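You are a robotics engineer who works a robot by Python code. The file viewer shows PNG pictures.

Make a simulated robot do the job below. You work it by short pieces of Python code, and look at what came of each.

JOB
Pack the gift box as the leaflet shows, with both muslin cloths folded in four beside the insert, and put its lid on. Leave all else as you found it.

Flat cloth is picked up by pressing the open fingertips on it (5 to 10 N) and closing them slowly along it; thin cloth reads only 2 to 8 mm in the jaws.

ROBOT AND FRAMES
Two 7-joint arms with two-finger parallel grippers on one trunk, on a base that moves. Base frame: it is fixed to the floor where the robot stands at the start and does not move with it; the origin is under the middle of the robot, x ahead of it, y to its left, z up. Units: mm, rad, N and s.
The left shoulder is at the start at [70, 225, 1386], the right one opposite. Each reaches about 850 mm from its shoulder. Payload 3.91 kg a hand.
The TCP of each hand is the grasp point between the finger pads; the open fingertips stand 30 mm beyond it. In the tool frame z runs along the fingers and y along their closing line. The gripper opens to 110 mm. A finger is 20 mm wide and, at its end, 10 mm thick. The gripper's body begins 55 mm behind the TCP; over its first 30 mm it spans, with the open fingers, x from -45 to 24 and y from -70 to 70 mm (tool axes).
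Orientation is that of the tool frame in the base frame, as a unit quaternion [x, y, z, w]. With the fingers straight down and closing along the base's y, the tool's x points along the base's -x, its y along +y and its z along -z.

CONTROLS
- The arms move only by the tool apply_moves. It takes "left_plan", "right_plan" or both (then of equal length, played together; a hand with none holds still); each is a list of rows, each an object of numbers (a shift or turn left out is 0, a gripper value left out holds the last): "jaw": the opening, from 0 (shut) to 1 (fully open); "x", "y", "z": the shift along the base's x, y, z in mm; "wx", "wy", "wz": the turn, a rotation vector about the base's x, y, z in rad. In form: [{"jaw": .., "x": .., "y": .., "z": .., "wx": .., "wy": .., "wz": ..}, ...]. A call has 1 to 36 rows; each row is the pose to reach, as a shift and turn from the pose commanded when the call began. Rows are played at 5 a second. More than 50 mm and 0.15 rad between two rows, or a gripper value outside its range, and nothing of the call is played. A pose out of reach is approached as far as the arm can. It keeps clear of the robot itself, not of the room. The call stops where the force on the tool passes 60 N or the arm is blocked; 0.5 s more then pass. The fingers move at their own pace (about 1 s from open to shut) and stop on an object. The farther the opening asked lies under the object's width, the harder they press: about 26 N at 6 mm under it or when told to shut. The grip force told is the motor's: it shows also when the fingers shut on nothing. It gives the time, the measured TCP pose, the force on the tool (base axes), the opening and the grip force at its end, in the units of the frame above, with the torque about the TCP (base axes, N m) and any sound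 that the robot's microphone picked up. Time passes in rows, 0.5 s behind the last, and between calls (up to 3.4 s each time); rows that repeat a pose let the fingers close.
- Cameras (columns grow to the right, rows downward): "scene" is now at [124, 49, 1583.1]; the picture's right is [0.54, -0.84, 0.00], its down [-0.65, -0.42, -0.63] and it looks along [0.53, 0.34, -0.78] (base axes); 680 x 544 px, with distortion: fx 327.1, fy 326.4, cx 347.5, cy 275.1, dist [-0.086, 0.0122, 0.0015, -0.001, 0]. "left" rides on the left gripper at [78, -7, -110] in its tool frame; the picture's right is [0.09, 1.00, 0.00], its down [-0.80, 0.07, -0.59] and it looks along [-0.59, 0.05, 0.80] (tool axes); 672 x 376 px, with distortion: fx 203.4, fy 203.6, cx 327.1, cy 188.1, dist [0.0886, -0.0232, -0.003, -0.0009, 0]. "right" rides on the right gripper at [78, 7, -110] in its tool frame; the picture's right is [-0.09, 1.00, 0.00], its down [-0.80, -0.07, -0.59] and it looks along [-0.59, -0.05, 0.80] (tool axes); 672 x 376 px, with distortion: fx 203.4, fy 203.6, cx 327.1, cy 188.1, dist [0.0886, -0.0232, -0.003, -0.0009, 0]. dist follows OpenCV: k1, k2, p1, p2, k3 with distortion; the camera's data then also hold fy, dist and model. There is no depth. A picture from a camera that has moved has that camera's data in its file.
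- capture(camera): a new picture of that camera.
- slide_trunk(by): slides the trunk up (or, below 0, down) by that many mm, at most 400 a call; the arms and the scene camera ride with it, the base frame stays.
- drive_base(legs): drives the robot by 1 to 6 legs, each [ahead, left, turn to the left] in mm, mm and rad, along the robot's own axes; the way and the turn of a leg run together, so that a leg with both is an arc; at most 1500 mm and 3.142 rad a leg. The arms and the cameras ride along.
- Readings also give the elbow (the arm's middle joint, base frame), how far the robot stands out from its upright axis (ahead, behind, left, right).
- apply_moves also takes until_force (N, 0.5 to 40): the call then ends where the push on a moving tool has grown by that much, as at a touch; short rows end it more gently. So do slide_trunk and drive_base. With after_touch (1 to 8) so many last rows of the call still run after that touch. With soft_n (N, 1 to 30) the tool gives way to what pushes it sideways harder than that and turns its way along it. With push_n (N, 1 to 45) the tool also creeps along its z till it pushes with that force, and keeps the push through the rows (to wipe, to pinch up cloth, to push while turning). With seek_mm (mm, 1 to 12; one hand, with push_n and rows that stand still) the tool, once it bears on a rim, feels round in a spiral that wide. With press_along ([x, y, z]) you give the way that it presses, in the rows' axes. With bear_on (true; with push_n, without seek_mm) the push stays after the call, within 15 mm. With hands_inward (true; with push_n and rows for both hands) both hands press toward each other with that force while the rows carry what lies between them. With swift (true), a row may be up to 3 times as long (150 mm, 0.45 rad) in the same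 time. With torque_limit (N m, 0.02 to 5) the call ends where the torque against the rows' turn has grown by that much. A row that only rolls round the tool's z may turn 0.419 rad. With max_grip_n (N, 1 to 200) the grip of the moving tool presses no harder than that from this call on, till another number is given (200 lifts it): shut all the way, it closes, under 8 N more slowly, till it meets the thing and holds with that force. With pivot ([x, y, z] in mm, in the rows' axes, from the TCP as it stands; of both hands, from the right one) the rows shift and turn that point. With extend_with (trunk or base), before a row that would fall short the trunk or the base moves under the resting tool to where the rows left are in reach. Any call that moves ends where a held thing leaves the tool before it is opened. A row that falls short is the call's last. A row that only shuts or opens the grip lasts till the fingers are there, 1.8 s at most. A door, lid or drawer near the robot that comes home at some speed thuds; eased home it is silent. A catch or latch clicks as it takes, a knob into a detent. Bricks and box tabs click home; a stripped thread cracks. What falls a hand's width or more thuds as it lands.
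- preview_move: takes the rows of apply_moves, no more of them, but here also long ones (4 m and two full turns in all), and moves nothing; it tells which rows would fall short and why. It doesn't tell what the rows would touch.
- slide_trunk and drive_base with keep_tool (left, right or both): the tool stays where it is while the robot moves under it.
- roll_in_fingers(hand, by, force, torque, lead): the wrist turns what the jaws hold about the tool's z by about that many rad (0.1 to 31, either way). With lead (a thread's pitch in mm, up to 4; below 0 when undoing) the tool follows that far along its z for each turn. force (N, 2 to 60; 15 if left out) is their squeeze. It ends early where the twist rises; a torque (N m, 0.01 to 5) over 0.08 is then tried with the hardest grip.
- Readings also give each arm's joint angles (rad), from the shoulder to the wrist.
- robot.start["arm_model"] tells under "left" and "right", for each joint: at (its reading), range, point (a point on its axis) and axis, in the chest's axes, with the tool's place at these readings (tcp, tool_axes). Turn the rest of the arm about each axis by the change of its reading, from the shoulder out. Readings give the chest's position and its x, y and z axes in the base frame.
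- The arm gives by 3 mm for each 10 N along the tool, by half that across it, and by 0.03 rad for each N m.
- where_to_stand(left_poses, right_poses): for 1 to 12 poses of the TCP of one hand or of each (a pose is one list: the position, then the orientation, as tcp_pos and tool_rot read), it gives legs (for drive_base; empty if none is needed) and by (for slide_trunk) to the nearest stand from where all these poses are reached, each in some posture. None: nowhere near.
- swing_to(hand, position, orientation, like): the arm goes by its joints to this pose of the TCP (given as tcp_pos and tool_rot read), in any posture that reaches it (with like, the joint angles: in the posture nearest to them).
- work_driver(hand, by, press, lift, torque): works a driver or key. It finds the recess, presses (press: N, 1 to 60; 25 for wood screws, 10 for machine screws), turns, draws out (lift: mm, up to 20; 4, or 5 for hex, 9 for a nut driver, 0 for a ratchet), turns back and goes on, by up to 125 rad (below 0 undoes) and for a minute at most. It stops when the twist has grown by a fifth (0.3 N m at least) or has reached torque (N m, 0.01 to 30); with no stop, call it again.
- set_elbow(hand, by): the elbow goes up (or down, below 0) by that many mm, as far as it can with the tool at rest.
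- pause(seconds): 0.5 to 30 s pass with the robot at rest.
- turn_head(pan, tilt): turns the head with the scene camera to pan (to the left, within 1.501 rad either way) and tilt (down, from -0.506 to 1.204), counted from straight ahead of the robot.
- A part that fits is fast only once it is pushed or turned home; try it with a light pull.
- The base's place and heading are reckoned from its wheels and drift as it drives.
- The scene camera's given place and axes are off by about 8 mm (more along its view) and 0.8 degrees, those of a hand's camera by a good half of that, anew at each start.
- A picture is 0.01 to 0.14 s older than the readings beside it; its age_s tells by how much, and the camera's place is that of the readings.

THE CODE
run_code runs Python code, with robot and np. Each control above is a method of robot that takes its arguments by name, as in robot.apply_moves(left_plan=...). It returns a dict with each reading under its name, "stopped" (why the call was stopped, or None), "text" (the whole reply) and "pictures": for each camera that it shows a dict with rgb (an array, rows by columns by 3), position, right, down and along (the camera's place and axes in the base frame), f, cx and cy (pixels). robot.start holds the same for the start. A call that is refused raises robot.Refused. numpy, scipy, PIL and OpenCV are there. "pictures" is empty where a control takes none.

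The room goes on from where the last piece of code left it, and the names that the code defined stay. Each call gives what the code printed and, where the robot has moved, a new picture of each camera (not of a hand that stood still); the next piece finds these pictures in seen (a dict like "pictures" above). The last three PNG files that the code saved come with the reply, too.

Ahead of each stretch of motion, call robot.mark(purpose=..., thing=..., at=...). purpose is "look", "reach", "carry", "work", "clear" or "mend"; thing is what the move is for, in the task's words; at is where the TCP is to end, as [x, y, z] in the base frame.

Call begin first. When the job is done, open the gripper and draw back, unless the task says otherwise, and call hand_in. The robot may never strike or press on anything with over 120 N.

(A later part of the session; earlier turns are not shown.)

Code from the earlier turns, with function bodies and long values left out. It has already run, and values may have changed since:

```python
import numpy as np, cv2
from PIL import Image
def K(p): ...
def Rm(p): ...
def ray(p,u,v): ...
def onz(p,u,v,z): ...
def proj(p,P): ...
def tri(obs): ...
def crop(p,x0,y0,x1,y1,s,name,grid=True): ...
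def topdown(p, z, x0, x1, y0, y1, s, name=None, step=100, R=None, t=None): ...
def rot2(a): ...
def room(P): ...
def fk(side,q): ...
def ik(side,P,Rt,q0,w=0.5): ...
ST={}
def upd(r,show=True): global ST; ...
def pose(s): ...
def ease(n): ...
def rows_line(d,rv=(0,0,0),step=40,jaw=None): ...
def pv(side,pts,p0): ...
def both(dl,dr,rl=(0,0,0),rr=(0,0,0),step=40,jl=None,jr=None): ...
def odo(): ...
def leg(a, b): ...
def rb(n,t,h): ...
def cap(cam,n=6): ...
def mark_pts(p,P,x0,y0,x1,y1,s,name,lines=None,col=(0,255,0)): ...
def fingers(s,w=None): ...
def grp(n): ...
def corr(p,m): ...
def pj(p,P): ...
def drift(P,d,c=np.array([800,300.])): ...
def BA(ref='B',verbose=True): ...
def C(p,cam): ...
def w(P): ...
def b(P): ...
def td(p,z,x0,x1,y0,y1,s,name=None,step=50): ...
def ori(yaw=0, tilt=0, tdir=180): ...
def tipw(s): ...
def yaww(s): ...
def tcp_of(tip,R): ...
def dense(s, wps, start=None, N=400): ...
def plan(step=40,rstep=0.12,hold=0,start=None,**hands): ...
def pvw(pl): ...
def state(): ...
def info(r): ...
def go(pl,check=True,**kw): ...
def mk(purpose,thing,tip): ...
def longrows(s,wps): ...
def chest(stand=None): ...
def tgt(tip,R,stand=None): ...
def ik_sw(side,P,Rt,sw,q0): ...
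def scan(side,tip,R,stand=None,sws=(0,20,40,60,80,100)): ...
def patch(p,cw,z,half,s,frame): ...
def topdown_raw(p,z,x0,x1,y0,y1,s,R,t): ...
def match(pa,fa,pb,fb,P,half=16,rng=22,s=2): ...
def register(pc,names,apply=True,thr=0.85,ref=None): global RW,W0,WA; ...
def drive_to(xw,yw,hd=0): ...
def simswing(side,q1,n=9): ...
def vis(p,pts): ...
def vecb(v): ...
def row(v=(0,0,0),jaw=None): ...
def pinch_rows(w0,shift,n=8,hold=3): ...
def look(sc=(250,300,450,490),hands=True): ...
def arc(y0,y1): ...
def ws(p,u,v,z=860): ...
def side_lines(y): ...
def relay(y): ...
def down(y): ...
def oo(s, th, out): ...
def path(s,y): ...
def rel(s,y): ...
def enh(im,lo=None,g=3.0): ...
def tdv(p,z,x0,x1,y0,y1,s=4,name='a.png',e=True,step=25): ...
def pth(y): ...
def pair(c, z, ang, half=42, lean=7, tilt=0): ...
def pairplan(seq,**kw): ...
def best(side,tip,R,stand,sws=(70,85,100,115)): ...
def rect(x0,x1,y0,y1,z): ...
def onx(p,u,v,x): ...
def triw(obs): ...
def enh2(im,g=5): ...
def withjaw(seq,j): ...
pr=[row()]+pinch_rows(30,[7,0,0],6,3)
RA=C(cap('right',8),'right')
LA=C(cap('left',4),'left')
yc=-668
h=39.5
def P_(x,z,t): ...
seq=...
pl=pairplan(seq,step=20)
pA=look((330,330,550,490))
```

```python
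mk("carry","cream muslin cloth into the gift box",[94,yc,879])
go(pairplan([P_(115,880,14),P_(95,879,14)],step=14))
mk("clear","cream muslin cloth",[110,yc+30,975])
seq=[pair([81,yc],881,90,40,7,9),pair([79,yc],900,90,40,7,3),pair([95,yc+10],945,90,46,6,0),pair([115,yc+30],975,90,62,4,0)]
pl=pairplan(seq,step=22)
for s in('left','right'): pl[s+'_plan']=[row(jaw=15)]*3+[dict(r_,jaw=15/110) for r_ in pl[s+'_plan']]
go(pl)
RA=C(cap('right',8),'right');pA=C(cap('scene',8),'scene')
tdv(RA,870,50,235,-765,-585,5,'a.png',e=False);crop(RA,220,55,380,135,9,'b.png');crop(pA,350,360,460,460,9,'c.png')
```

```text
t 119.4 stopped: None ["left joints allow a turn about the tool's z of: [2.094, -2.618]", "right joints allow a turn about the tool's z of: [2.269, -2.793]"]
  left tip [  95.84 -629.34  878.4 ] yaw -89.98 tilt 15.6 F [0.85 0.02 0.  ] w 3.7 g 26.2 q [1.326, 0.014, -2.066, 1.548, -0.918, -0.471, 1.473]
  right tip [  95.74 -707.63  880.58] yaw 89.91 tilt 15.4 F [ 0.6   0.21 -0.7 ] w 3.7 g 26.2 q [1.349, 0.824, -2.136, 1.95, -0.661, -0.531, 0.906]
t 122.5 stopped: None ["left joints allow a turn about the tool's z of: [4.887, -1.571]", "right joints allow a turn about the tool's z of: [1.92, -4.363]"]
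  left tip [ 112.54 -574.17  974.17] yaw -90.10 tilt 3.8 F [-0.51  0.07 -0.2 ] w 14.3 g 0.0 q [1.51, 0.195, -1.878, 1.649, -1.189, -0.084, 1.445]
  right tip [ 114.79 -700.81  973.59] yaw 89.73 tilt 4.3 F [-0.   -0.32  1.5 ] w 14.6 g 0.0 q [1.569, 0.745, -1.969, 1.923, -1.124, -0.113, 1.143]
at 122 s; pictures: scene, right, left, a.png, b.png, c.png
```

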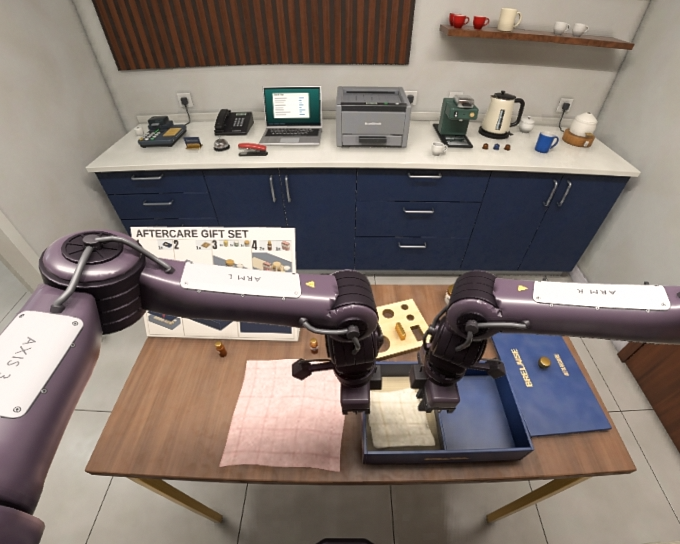

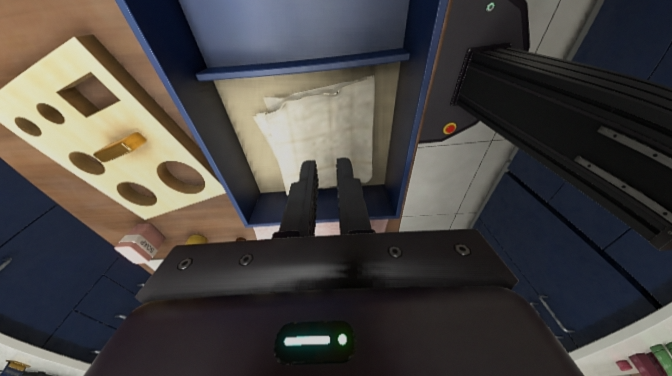

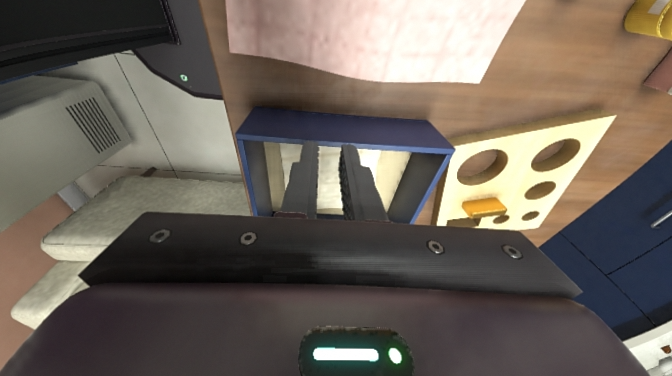

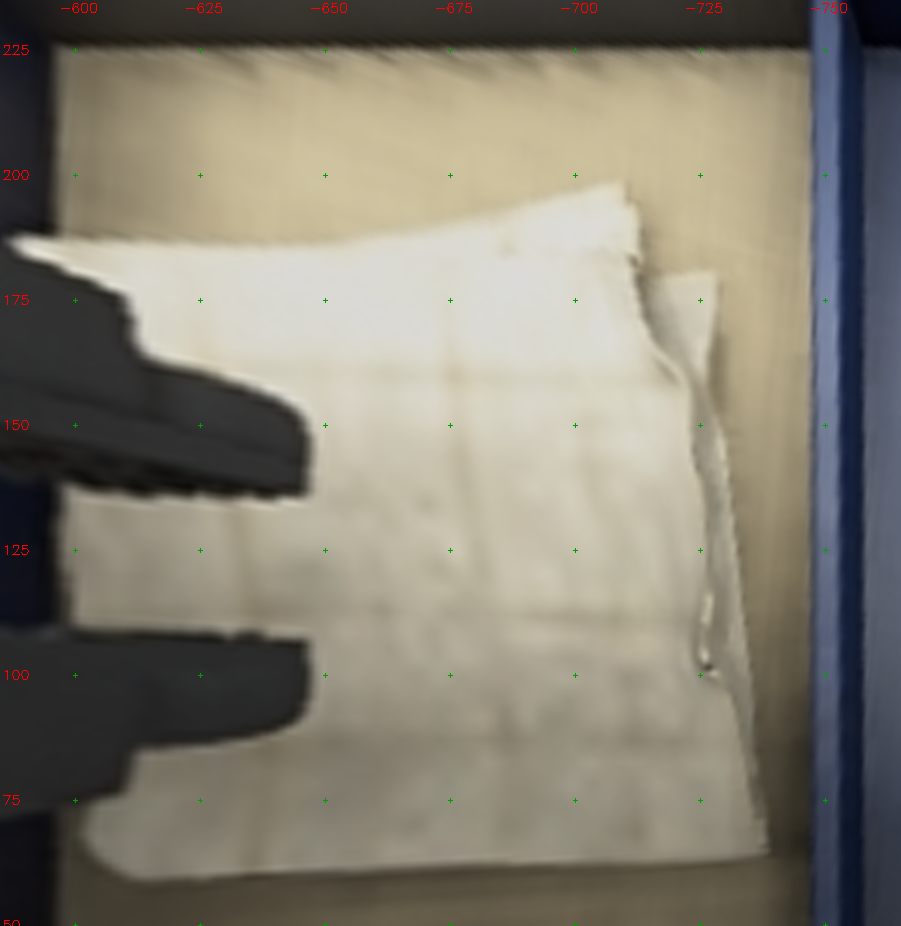

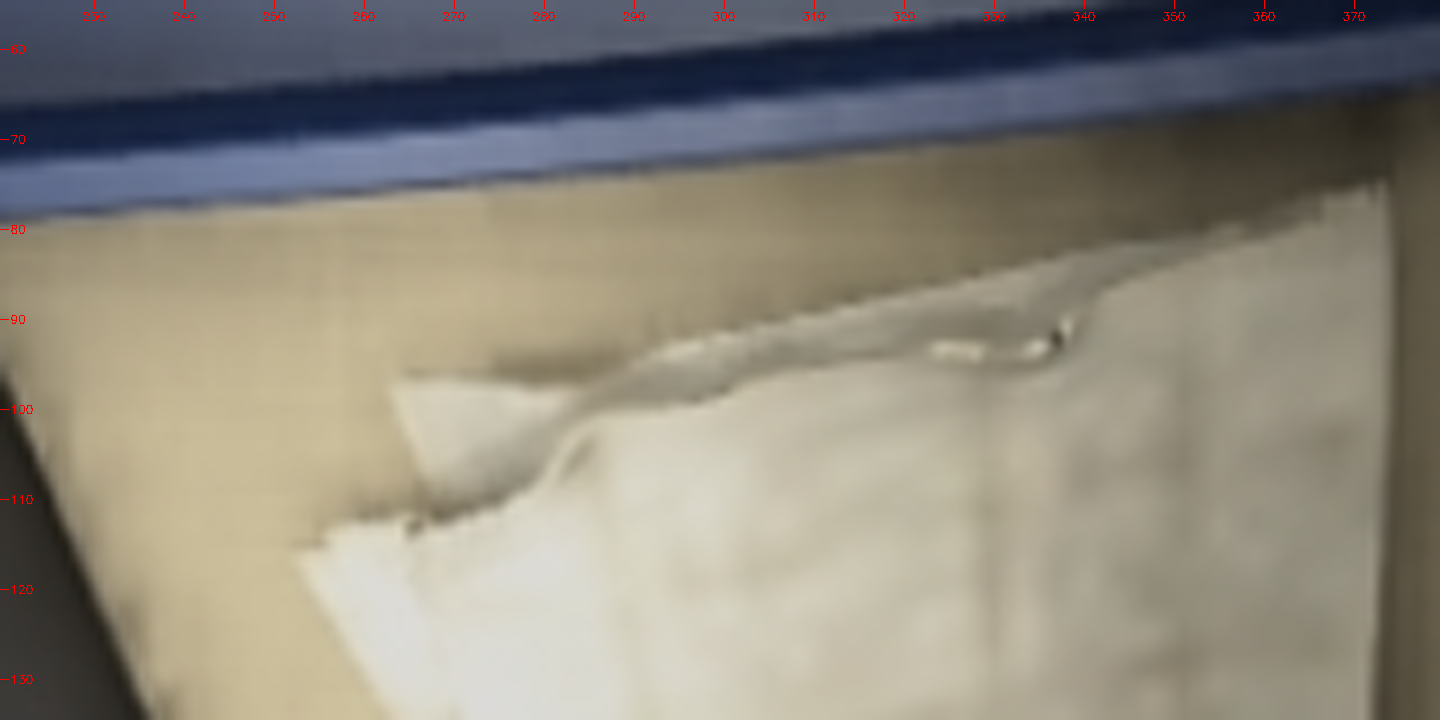

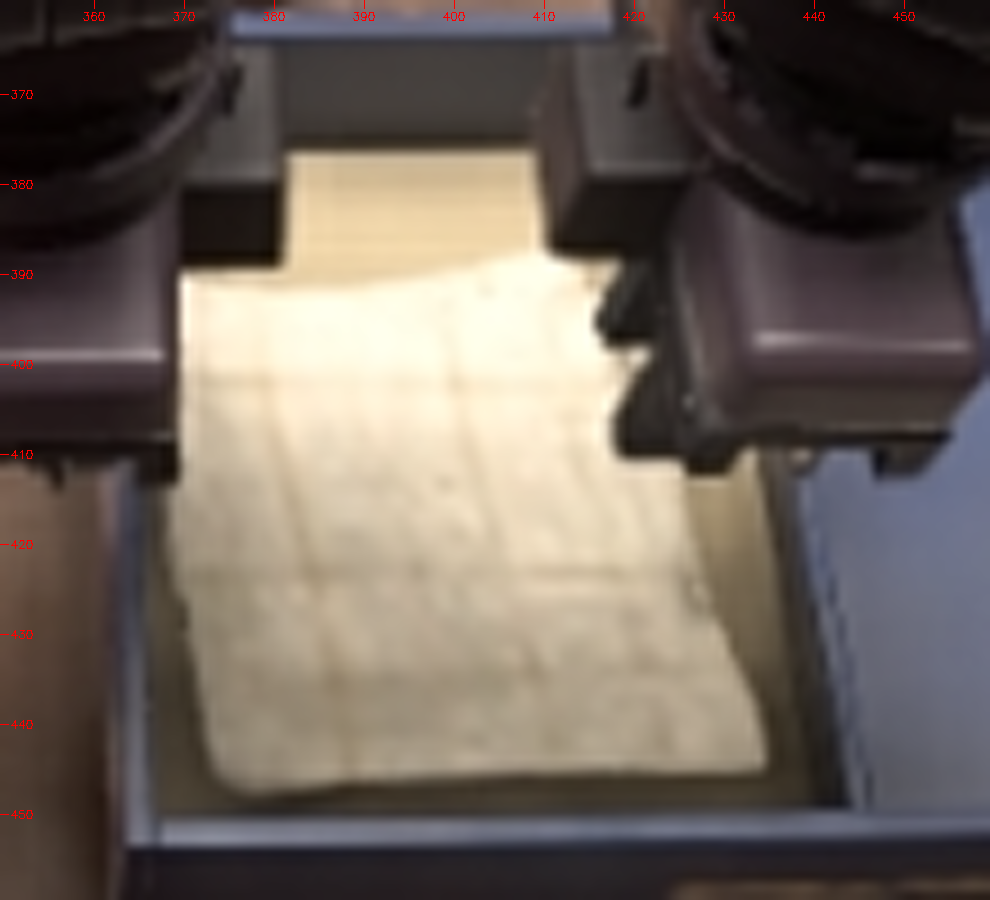

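```python
mk("reach","pink muslin cloth, its mid-line",[148,-421,863])
pl=plan(step=38,hold=1,left=[([135,-440,975],ori(-90,2,90),30),([149,-330,925],ori(-90),42),([150,-320,890],ori(-90),42),([150,-320,866],ori(-90),42)],
 right=[([130,-590,975],ori(90,2,270),30),([145,-528,945],ori(90),42),([146,-522,895],ori(90),42),([146,-522,866],ori(90),42)])
go(pl)
mk("work","pinch up the pink muslin cloth along its mid-line",[148,-421,861])
pr=[row()]*4+pinch_rows(42,[0,0,0],8,3)
r=go(dict(left_plan=pr,right_plan=pr),check=False,push_n=7)
pA=look((200,330,420,490))
```

```text
t 126.3 stopped: None ["left joints allow a turn about the tool's z of: [4.014, -2.269]", "right joints allow a turn about the tool's z of: [4.189, -4.538]"]
  left tip [ 151.19 -319.67  866.7 ] yaw -89.78 tilt 0.5 F [ 0.38 -0.13  0.3 ] w 41.6 g 0.0 q [1.428, 0.702, -2.135, 1.573, -0.916, -0.106, 0.873]
  right tip [ 148.47 -520.9   865.4 ] yaw 90.06 tilt 0.5 F [-0.25 -0.12 -0.2 ] w 42.3 g 0.1 q [1.337, -0.005, -2.037, 1.215, -1.061, -0.073, 1.253]
t 131.7 stopped: None ["left joints allow a turn about the tool's z of: [4.014, -2.443]", "right joints allow a turn about the tool's z of: [4.189, -4.538]"]
  left tip [ 152.05 -320.69  860.2 ] yaw -89.78 tilt 0.1 F [-0.17 -0.79  6.7 ] w 2.9 g 25.4 q [1.415, 0.695, -2.131, 1.557, -0.908, -0.113, 0.867]
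  right tip [ 148.64 -519.24  861.6 ] yaw 90.22 tilt 0.2 F [-1.51  0.53  9.6 ] w 2.3 g 26.4 q [1.323, -0.012, -2.039, 1.187, -1.051, -0.068, 1.236]
at 132 s; pictures: scene, right, left, a.png, b.png
```

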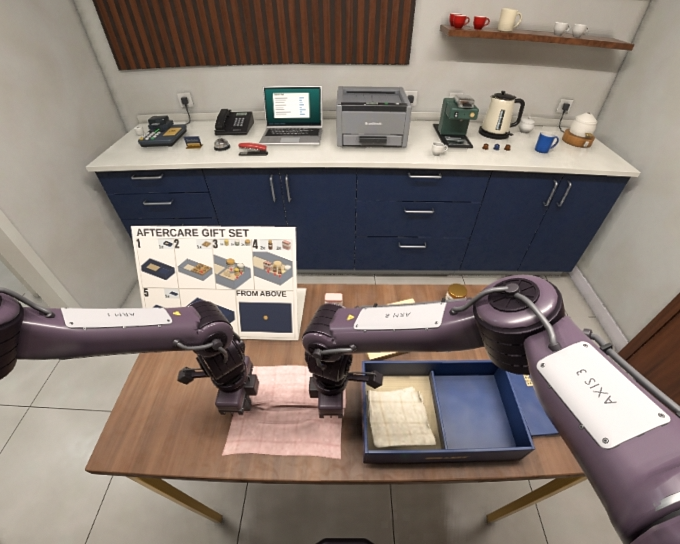

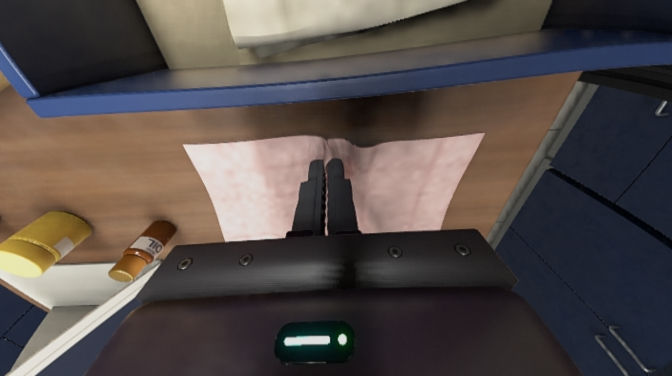

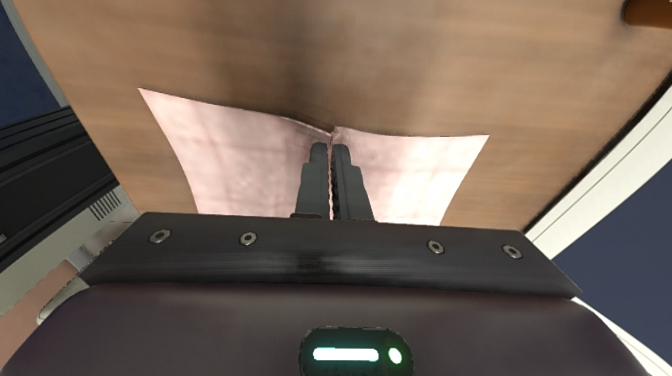

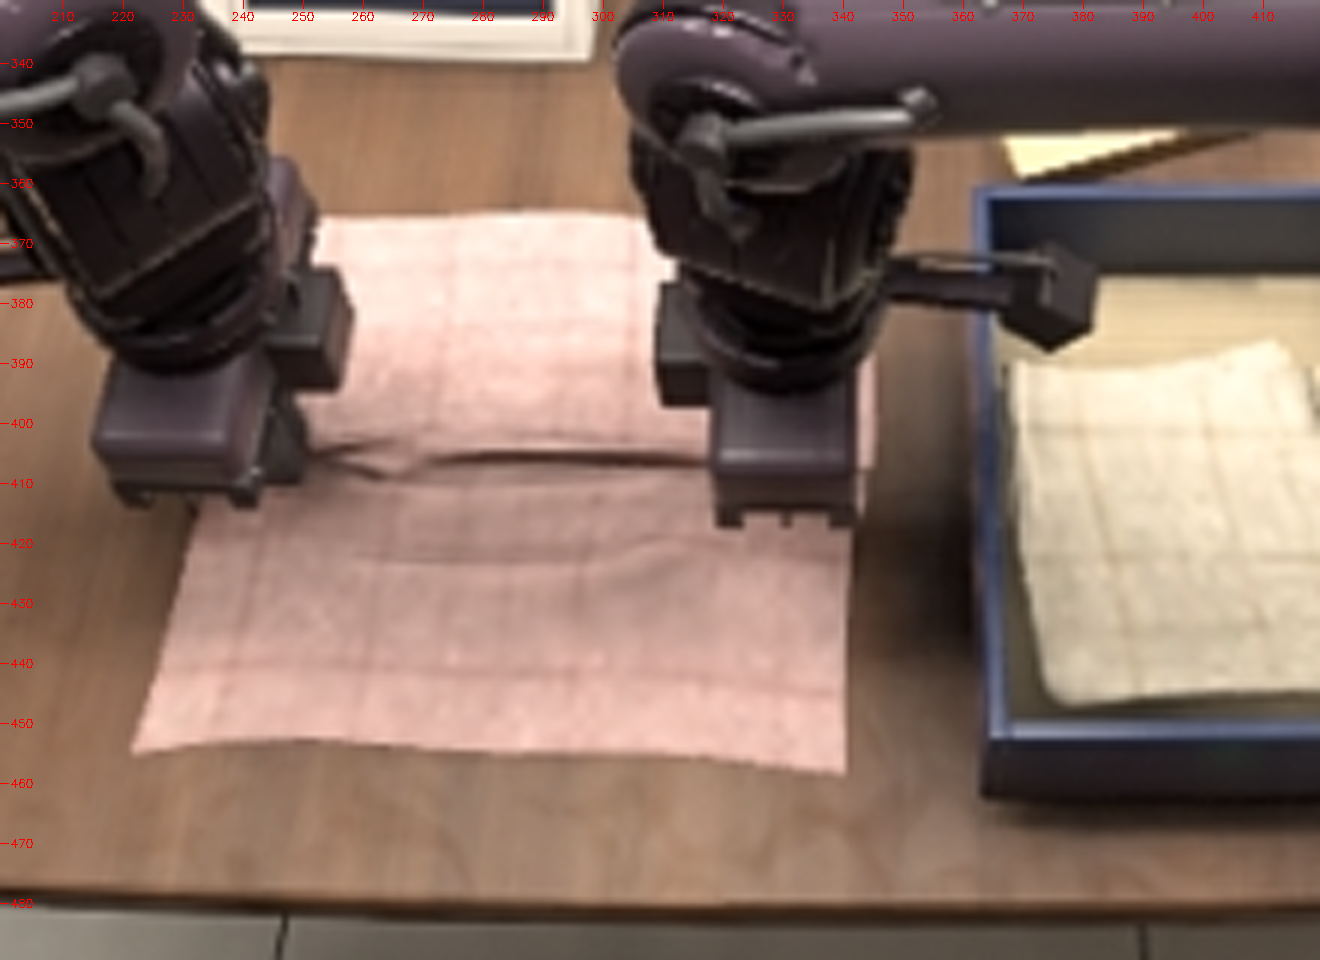

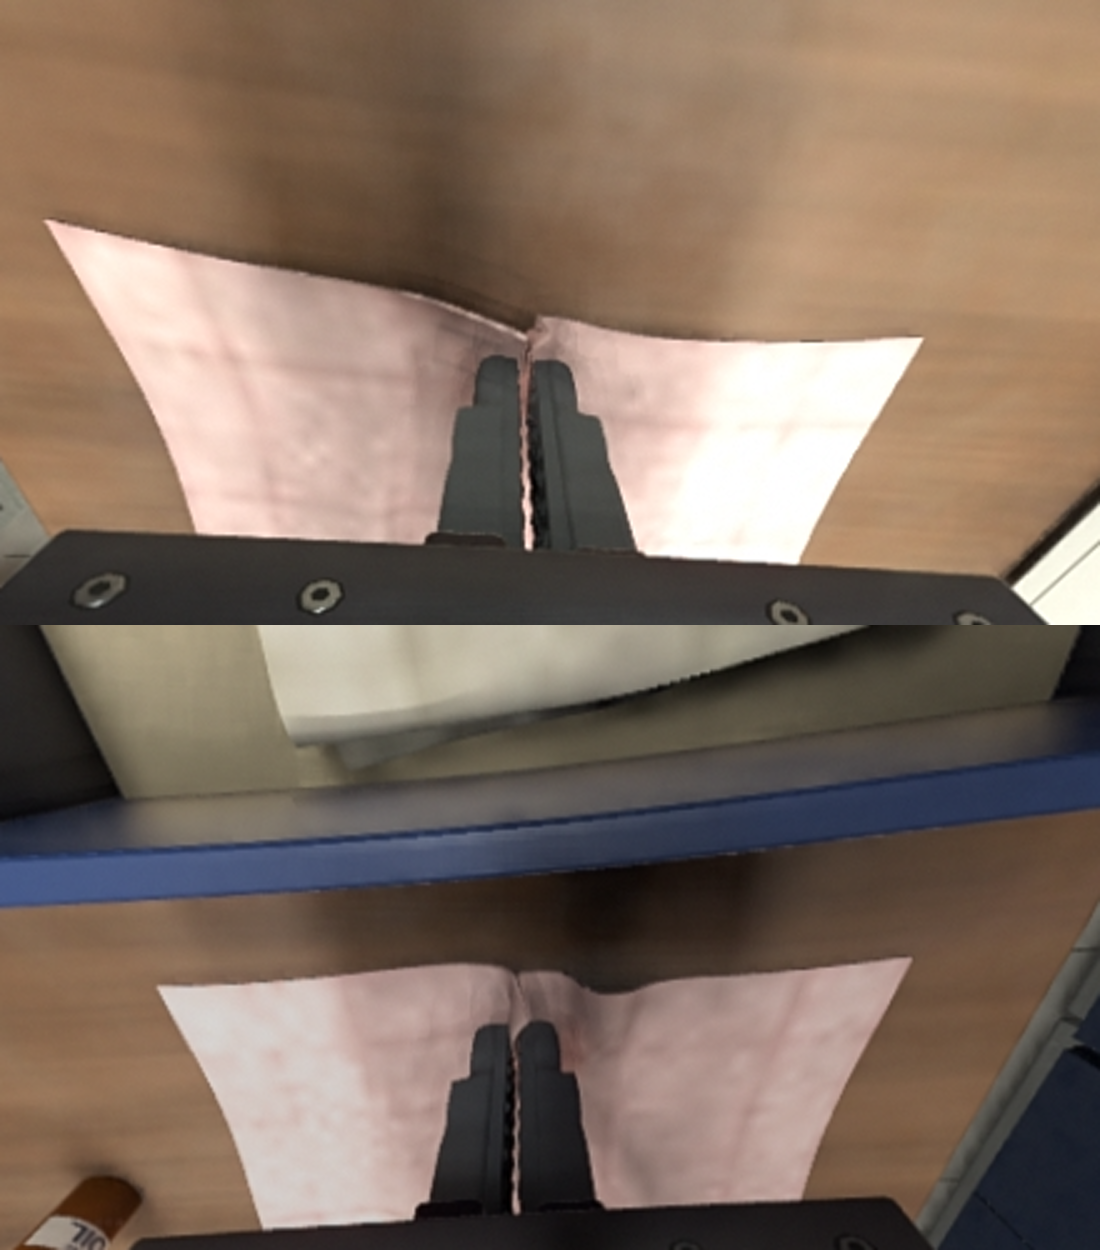

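```python
yc=-420;h=99.5
def Q_(x,z,t): return pair([x,yc],z,90,h,0,t)
mk("work","fold the pink muslin cloth in half",[228,yc,995])
go(pairplan([Q_(153,900,0),Q_(165,960,2),Q_(200,995,6),Q_(228,995,10)],step=24,hold=1))
pA=look((200,300,420,460))
```

```text
t 134.1 stopped: None ["left joints allow a turn about the tool's z of: [4.014, -2.269]", "right joints allow a turn about the tool's z of: [1.92, -4.712]"]
  left tip [ 227.51 -320.83  996.23] yaw -89.78 tilt 9.7 F [ 0.12 -0.57  0.6 ] w 2.9 g 26.1 q [1.689, 0.785, -2.046, 1.695, -1.066, -0.099, 0.899]
  right tip [ 228.41 -520.12  991.37] yaw 90.08 tilt 10.1 F [-0.09  0.67  0.2 ] w 2.3 g 26.4 q [1.574, 0.051, -1.916, 1.314, -1.187, -0.084, 1.274]
at 135 s; pictures: scene, right, left, a.png, b.png
```

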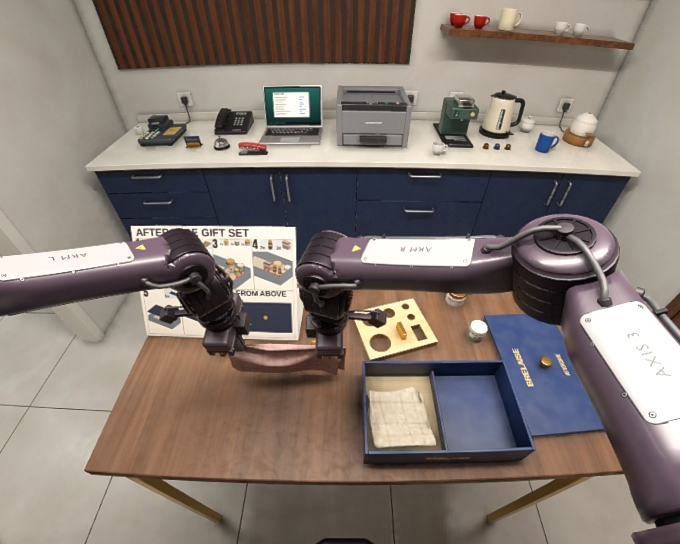

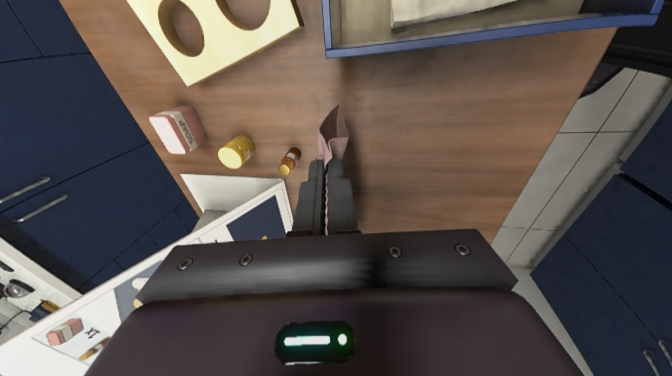

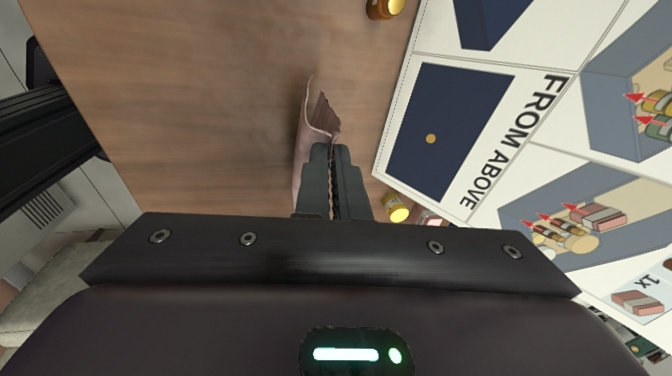

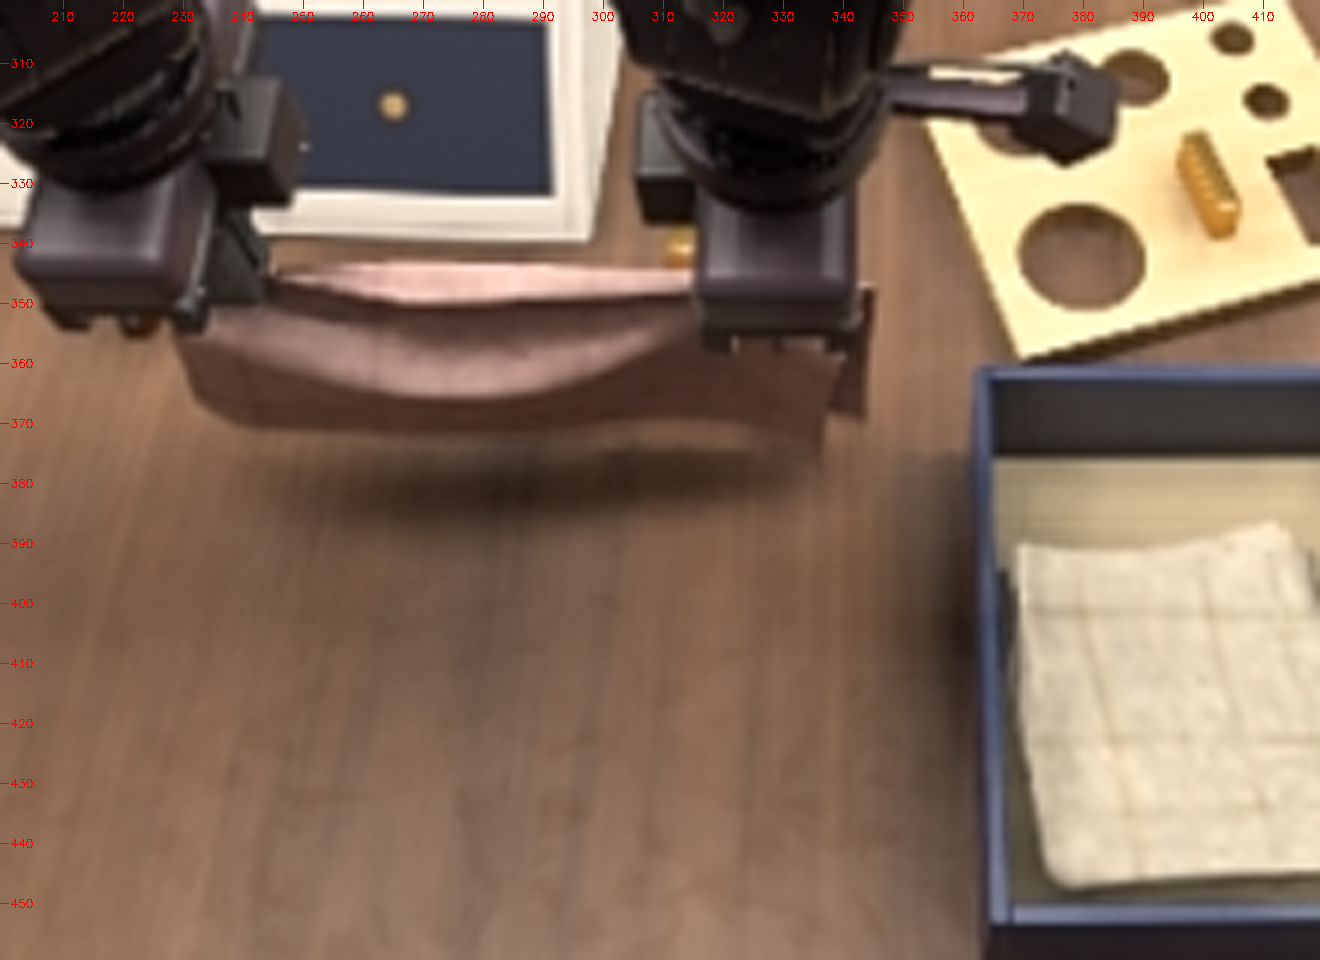

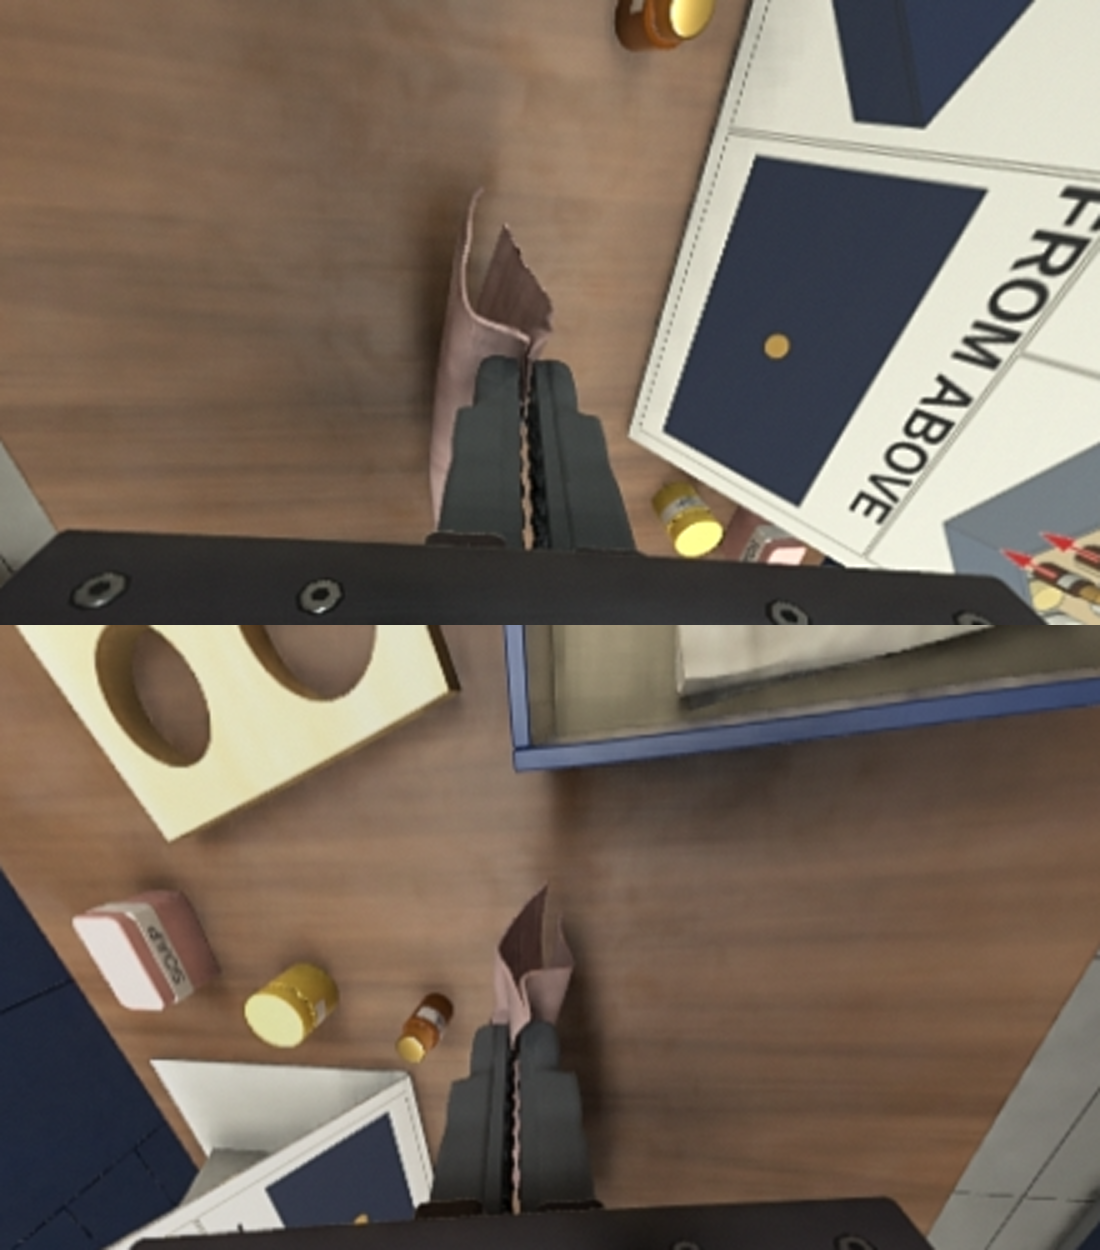

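```python
RA=C(cap('right',4),'right');LA=C(cap('left',4),'left');pA=C(cap('scene',10),'scene')
S6,L6,R6=cap('scene',4),cap('left',4),cap('right',4)
a=mark_pts(RA,[],300,90,370,170,9,None);c=mark_pts(LA,[],285,65,355,145,9,None);Image.fromarray(np.hstack([c,a])).save('a.png')
crop(pA,220,335,355,390,11,'b.png')
```

```text
at 135 s; pictures: a.png, b.png
```

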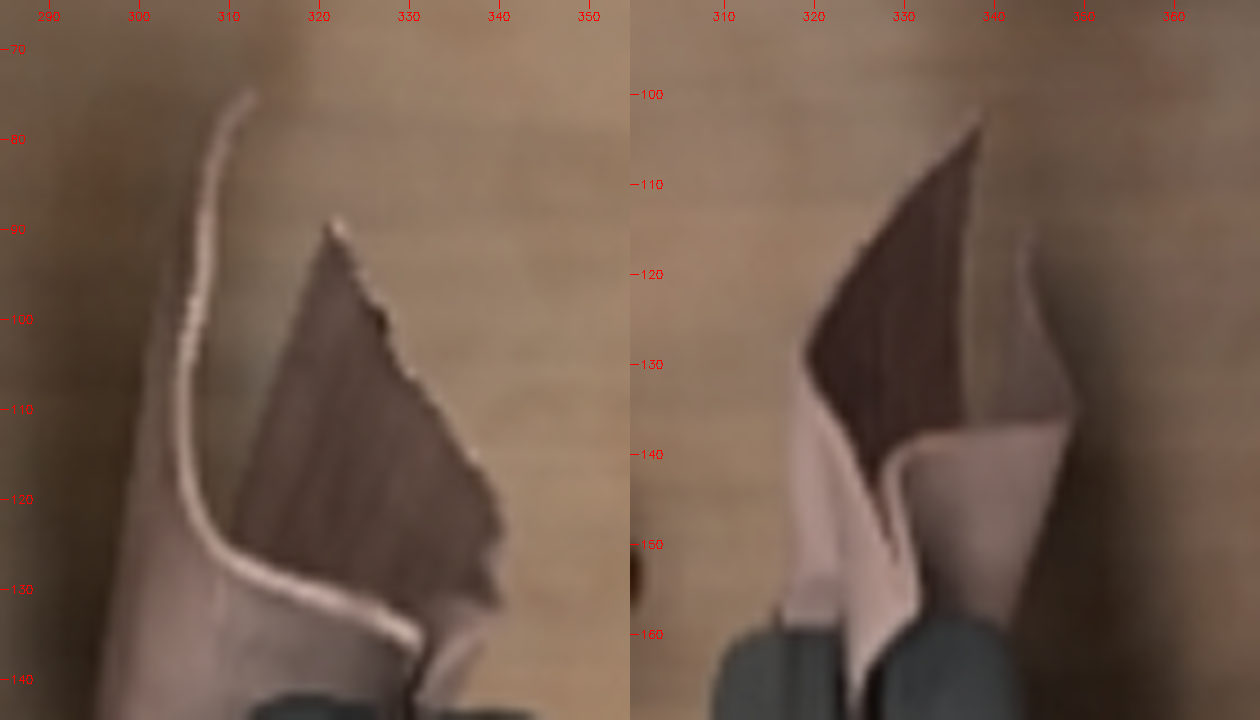

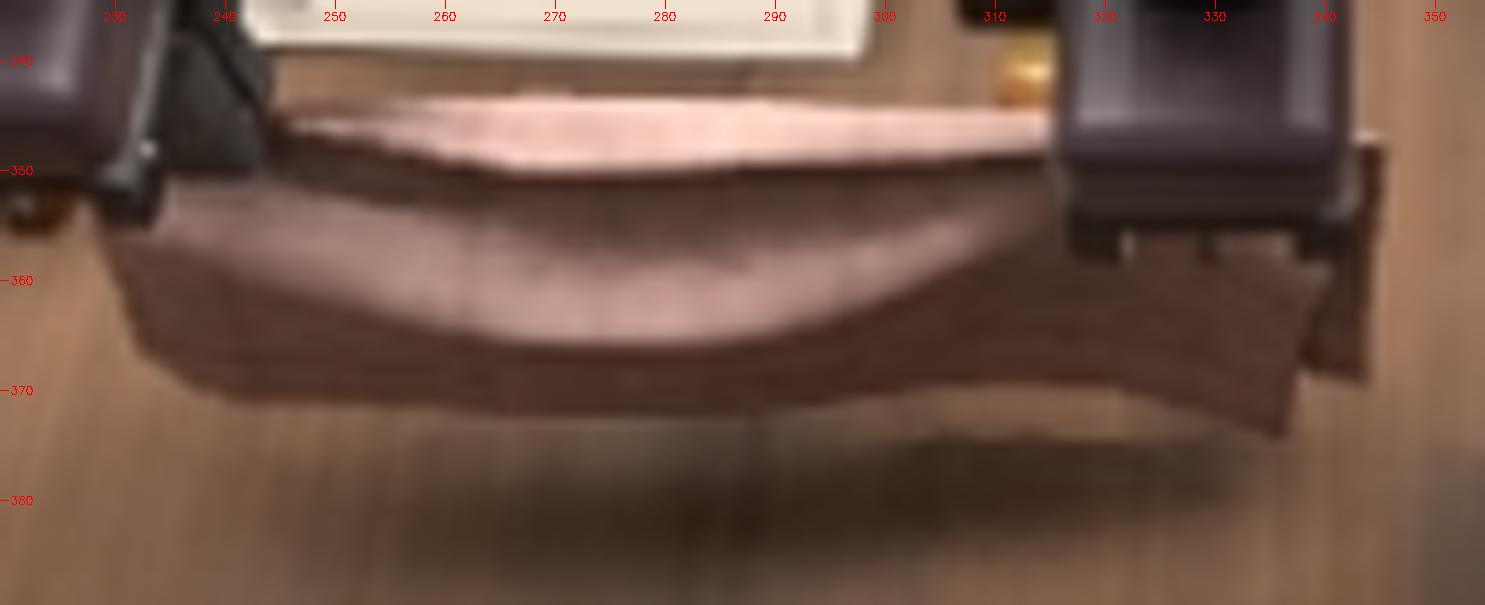

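```python
print('R far',triw([(pA,343.8,369.2),(RA,338.7,102)]),'R near',triw([(pA,336.3,374.3),(RA,343.8,115)]))
print('L near',triw([(pA,232.5,366.8),(LA,313,74.5)]))
```

```text
R far (array([ 230.65, -544.99,  895.19]), [0.4, 0.4]) R near (array([ 227.89, -526.47,  875.97]), [0.2, 0.2])
L near (array([ 226.57, -283.59,  908.64]), [0.5, 0.5])
at 135 s; pictures: none, as the robot has not moved
```

```python
mk("work","fold the pink muslin cloth in half",[85,yc,872])
go(pairplan([Q_(226,978,12),Q_(205,966,14),Q_(170,938,17),Q_(132,900,20),Q_(105,877,22),Q_(85,873,22)],step=20))
pA=look((200,330,420,490))
```

```text
t 137.8 stopped: None ["left joints allow a turn about the tool's z of: [3.84, -2.618]", "right joints allow a turn about the tool's z of: [4.887, -5.061]"]
  left tip [  85.82 -319.32  870.3 ] yaw -89.91 tilt 22.1 F [ 0.41 -2.47 -0.5 ] w 2.9 g 26.0 q [1.272, 1.033, -2.19, 2.033, -0.449, -0.763, 0.642]
  right tip [  83.77 -520.79  871.45] yaw 90.05 tilt 21.8 F [ 0.48  2.9  -0.6 ] w 2.3 g 26.0 q [1.318, 0.017, -2.136, 1.655, -1.033, -0.682, 1.627]
at 138 s; pictures: scene, right, left, a.png, b.png
```

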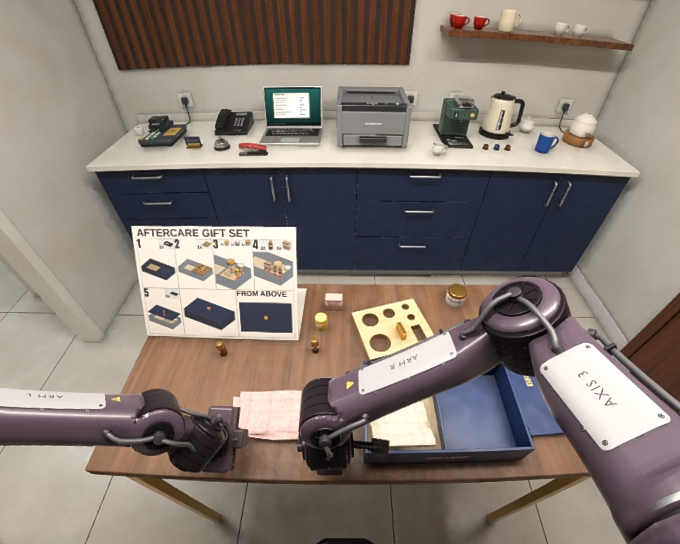

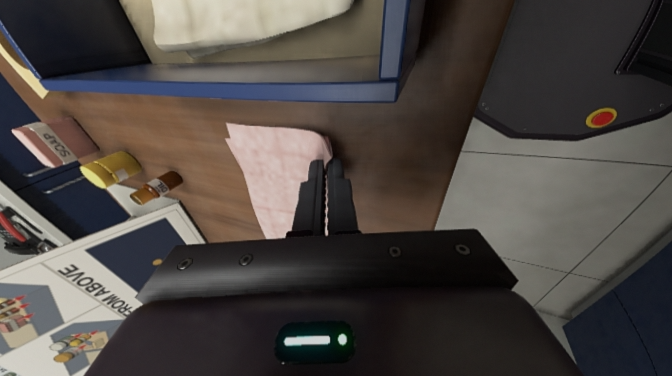

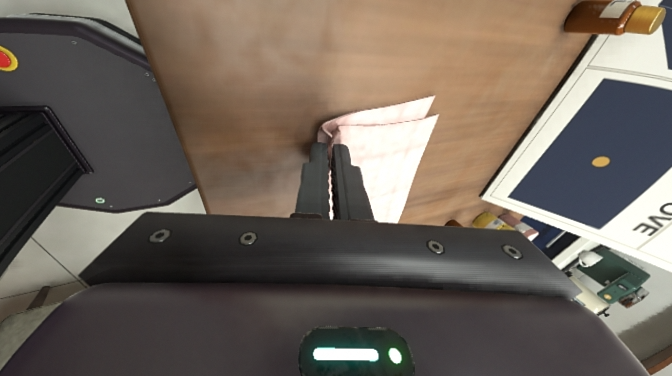

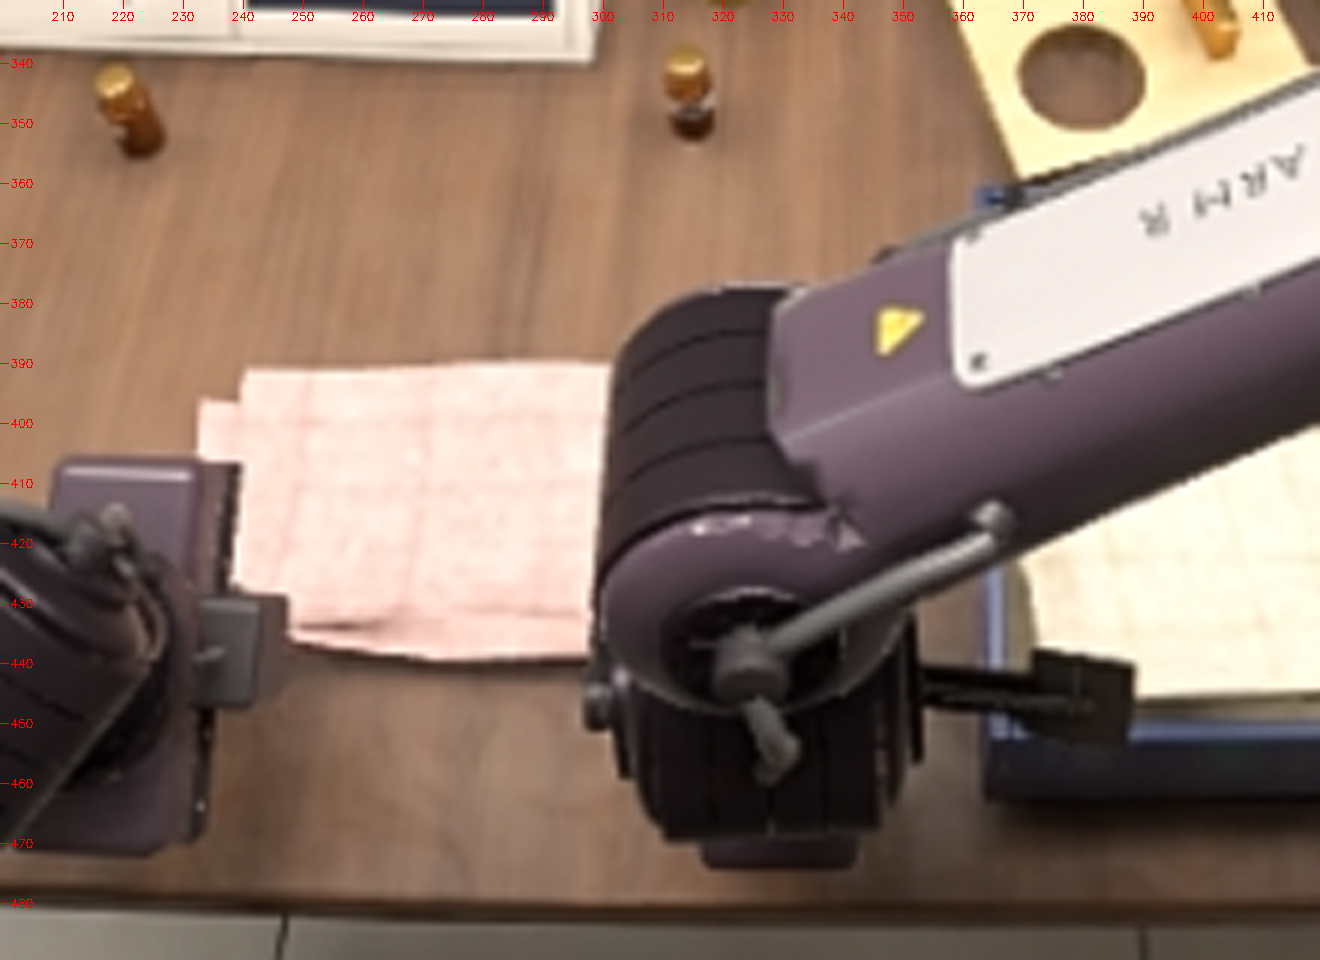

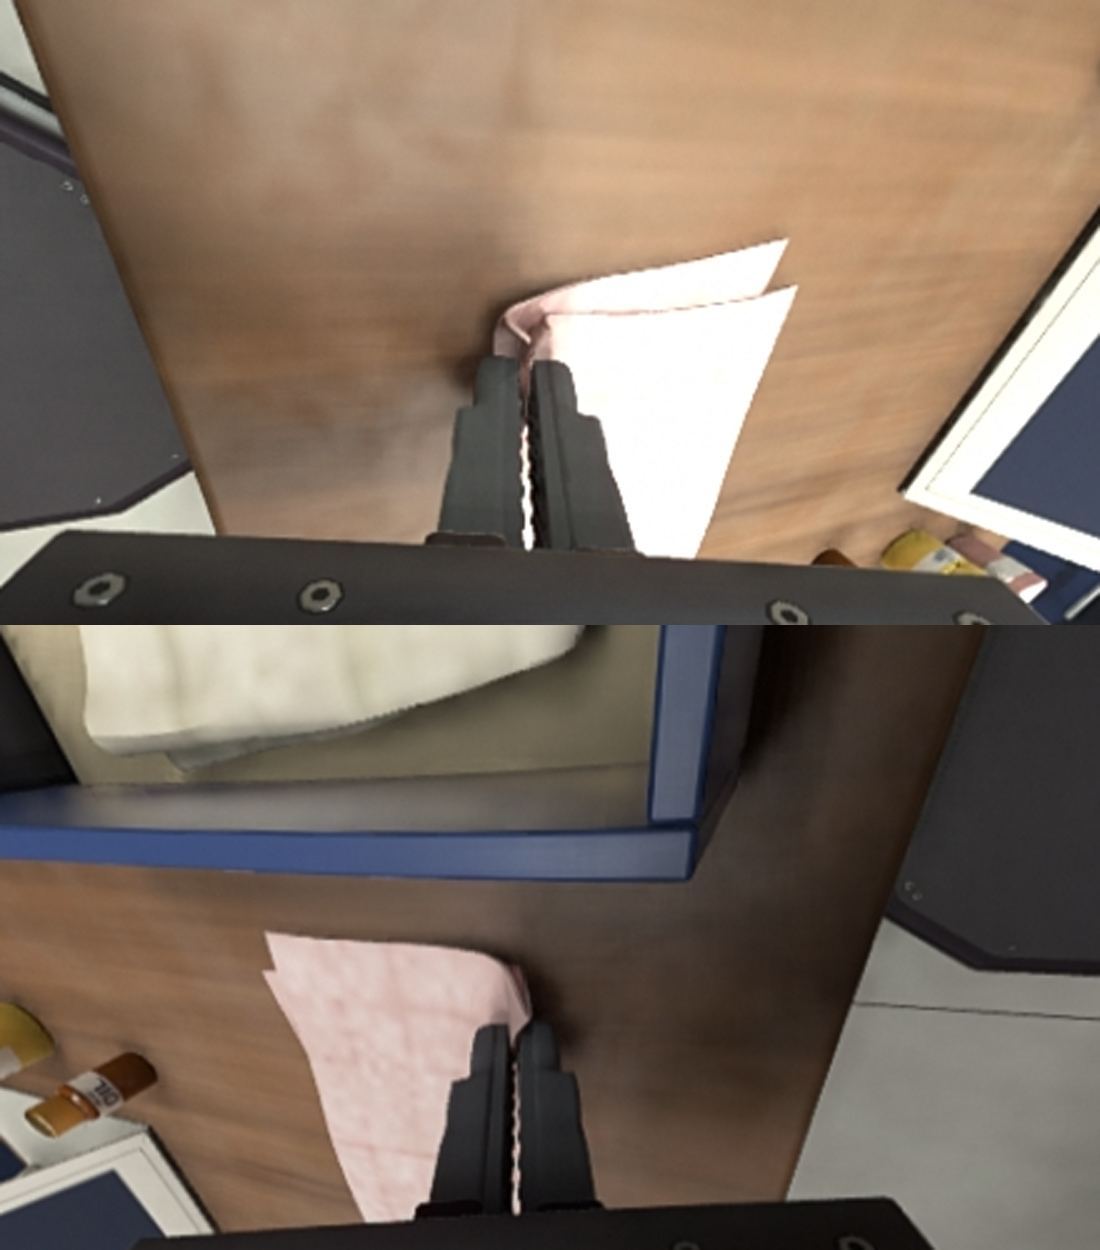

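```python
mk("clear","pink muslin cloth",[60,-330,930])
pl=plan(step=30,left=[([66,-320,873],ori(-90,18),16),([58,-320,890],ori(-88,12),16),([58,-320,935],ori(-50,7),30)],
 right=[([66,-520,873],ori(90,18),16),([60,-520,890],ori(90,12),16),([140,-520,965],ori(125,2),30)])
for s in('left','right'): pl[s+'_plan']=[row(jaw=16)]*3+[dict(r_,jaw=max(16/110,r_['jaw'])) for r_ in pl[s+'_plan']]
go(pl)
RA=C(cap('right',4),'right');LA=C(cap('left',4),'left');pA=C(cap('scene',10),'scene')
ims=[tdv(p,863,40,220,-570,-260,3.5,None,e=False) for p in(pA,LA,RA)];Image.fromarray(np.vstack(ims)).save('a.png')
```

```text
t 141.7 stopped: None ["left joints allow a turn about the tool's z of: [4.712, -1.396]", "right joints allow a turn about the tool's z of: [2.269, -4.189]"]
  left tip [  57.94 -321.06  934.91] yaw -50.10 tilt 6.8 F [ 1.23 -0.11 -0.6 ] w 29.9 g 0.0 q [1.325, 1.056, -1.911, 2.117, -1.073, -0.49, 1.667]
  right tip [ 139.74 -521.75  967.03] yaw 124.50 tilt 2.4 F [-0.28  0.41  0.2 ] w 29.4 g 0.1 q [1.559, 0.073, -1.983, 1.513, -1.155, -0.033, 0.838]
at 142 s; pictures: scene, right, left, a.png
```

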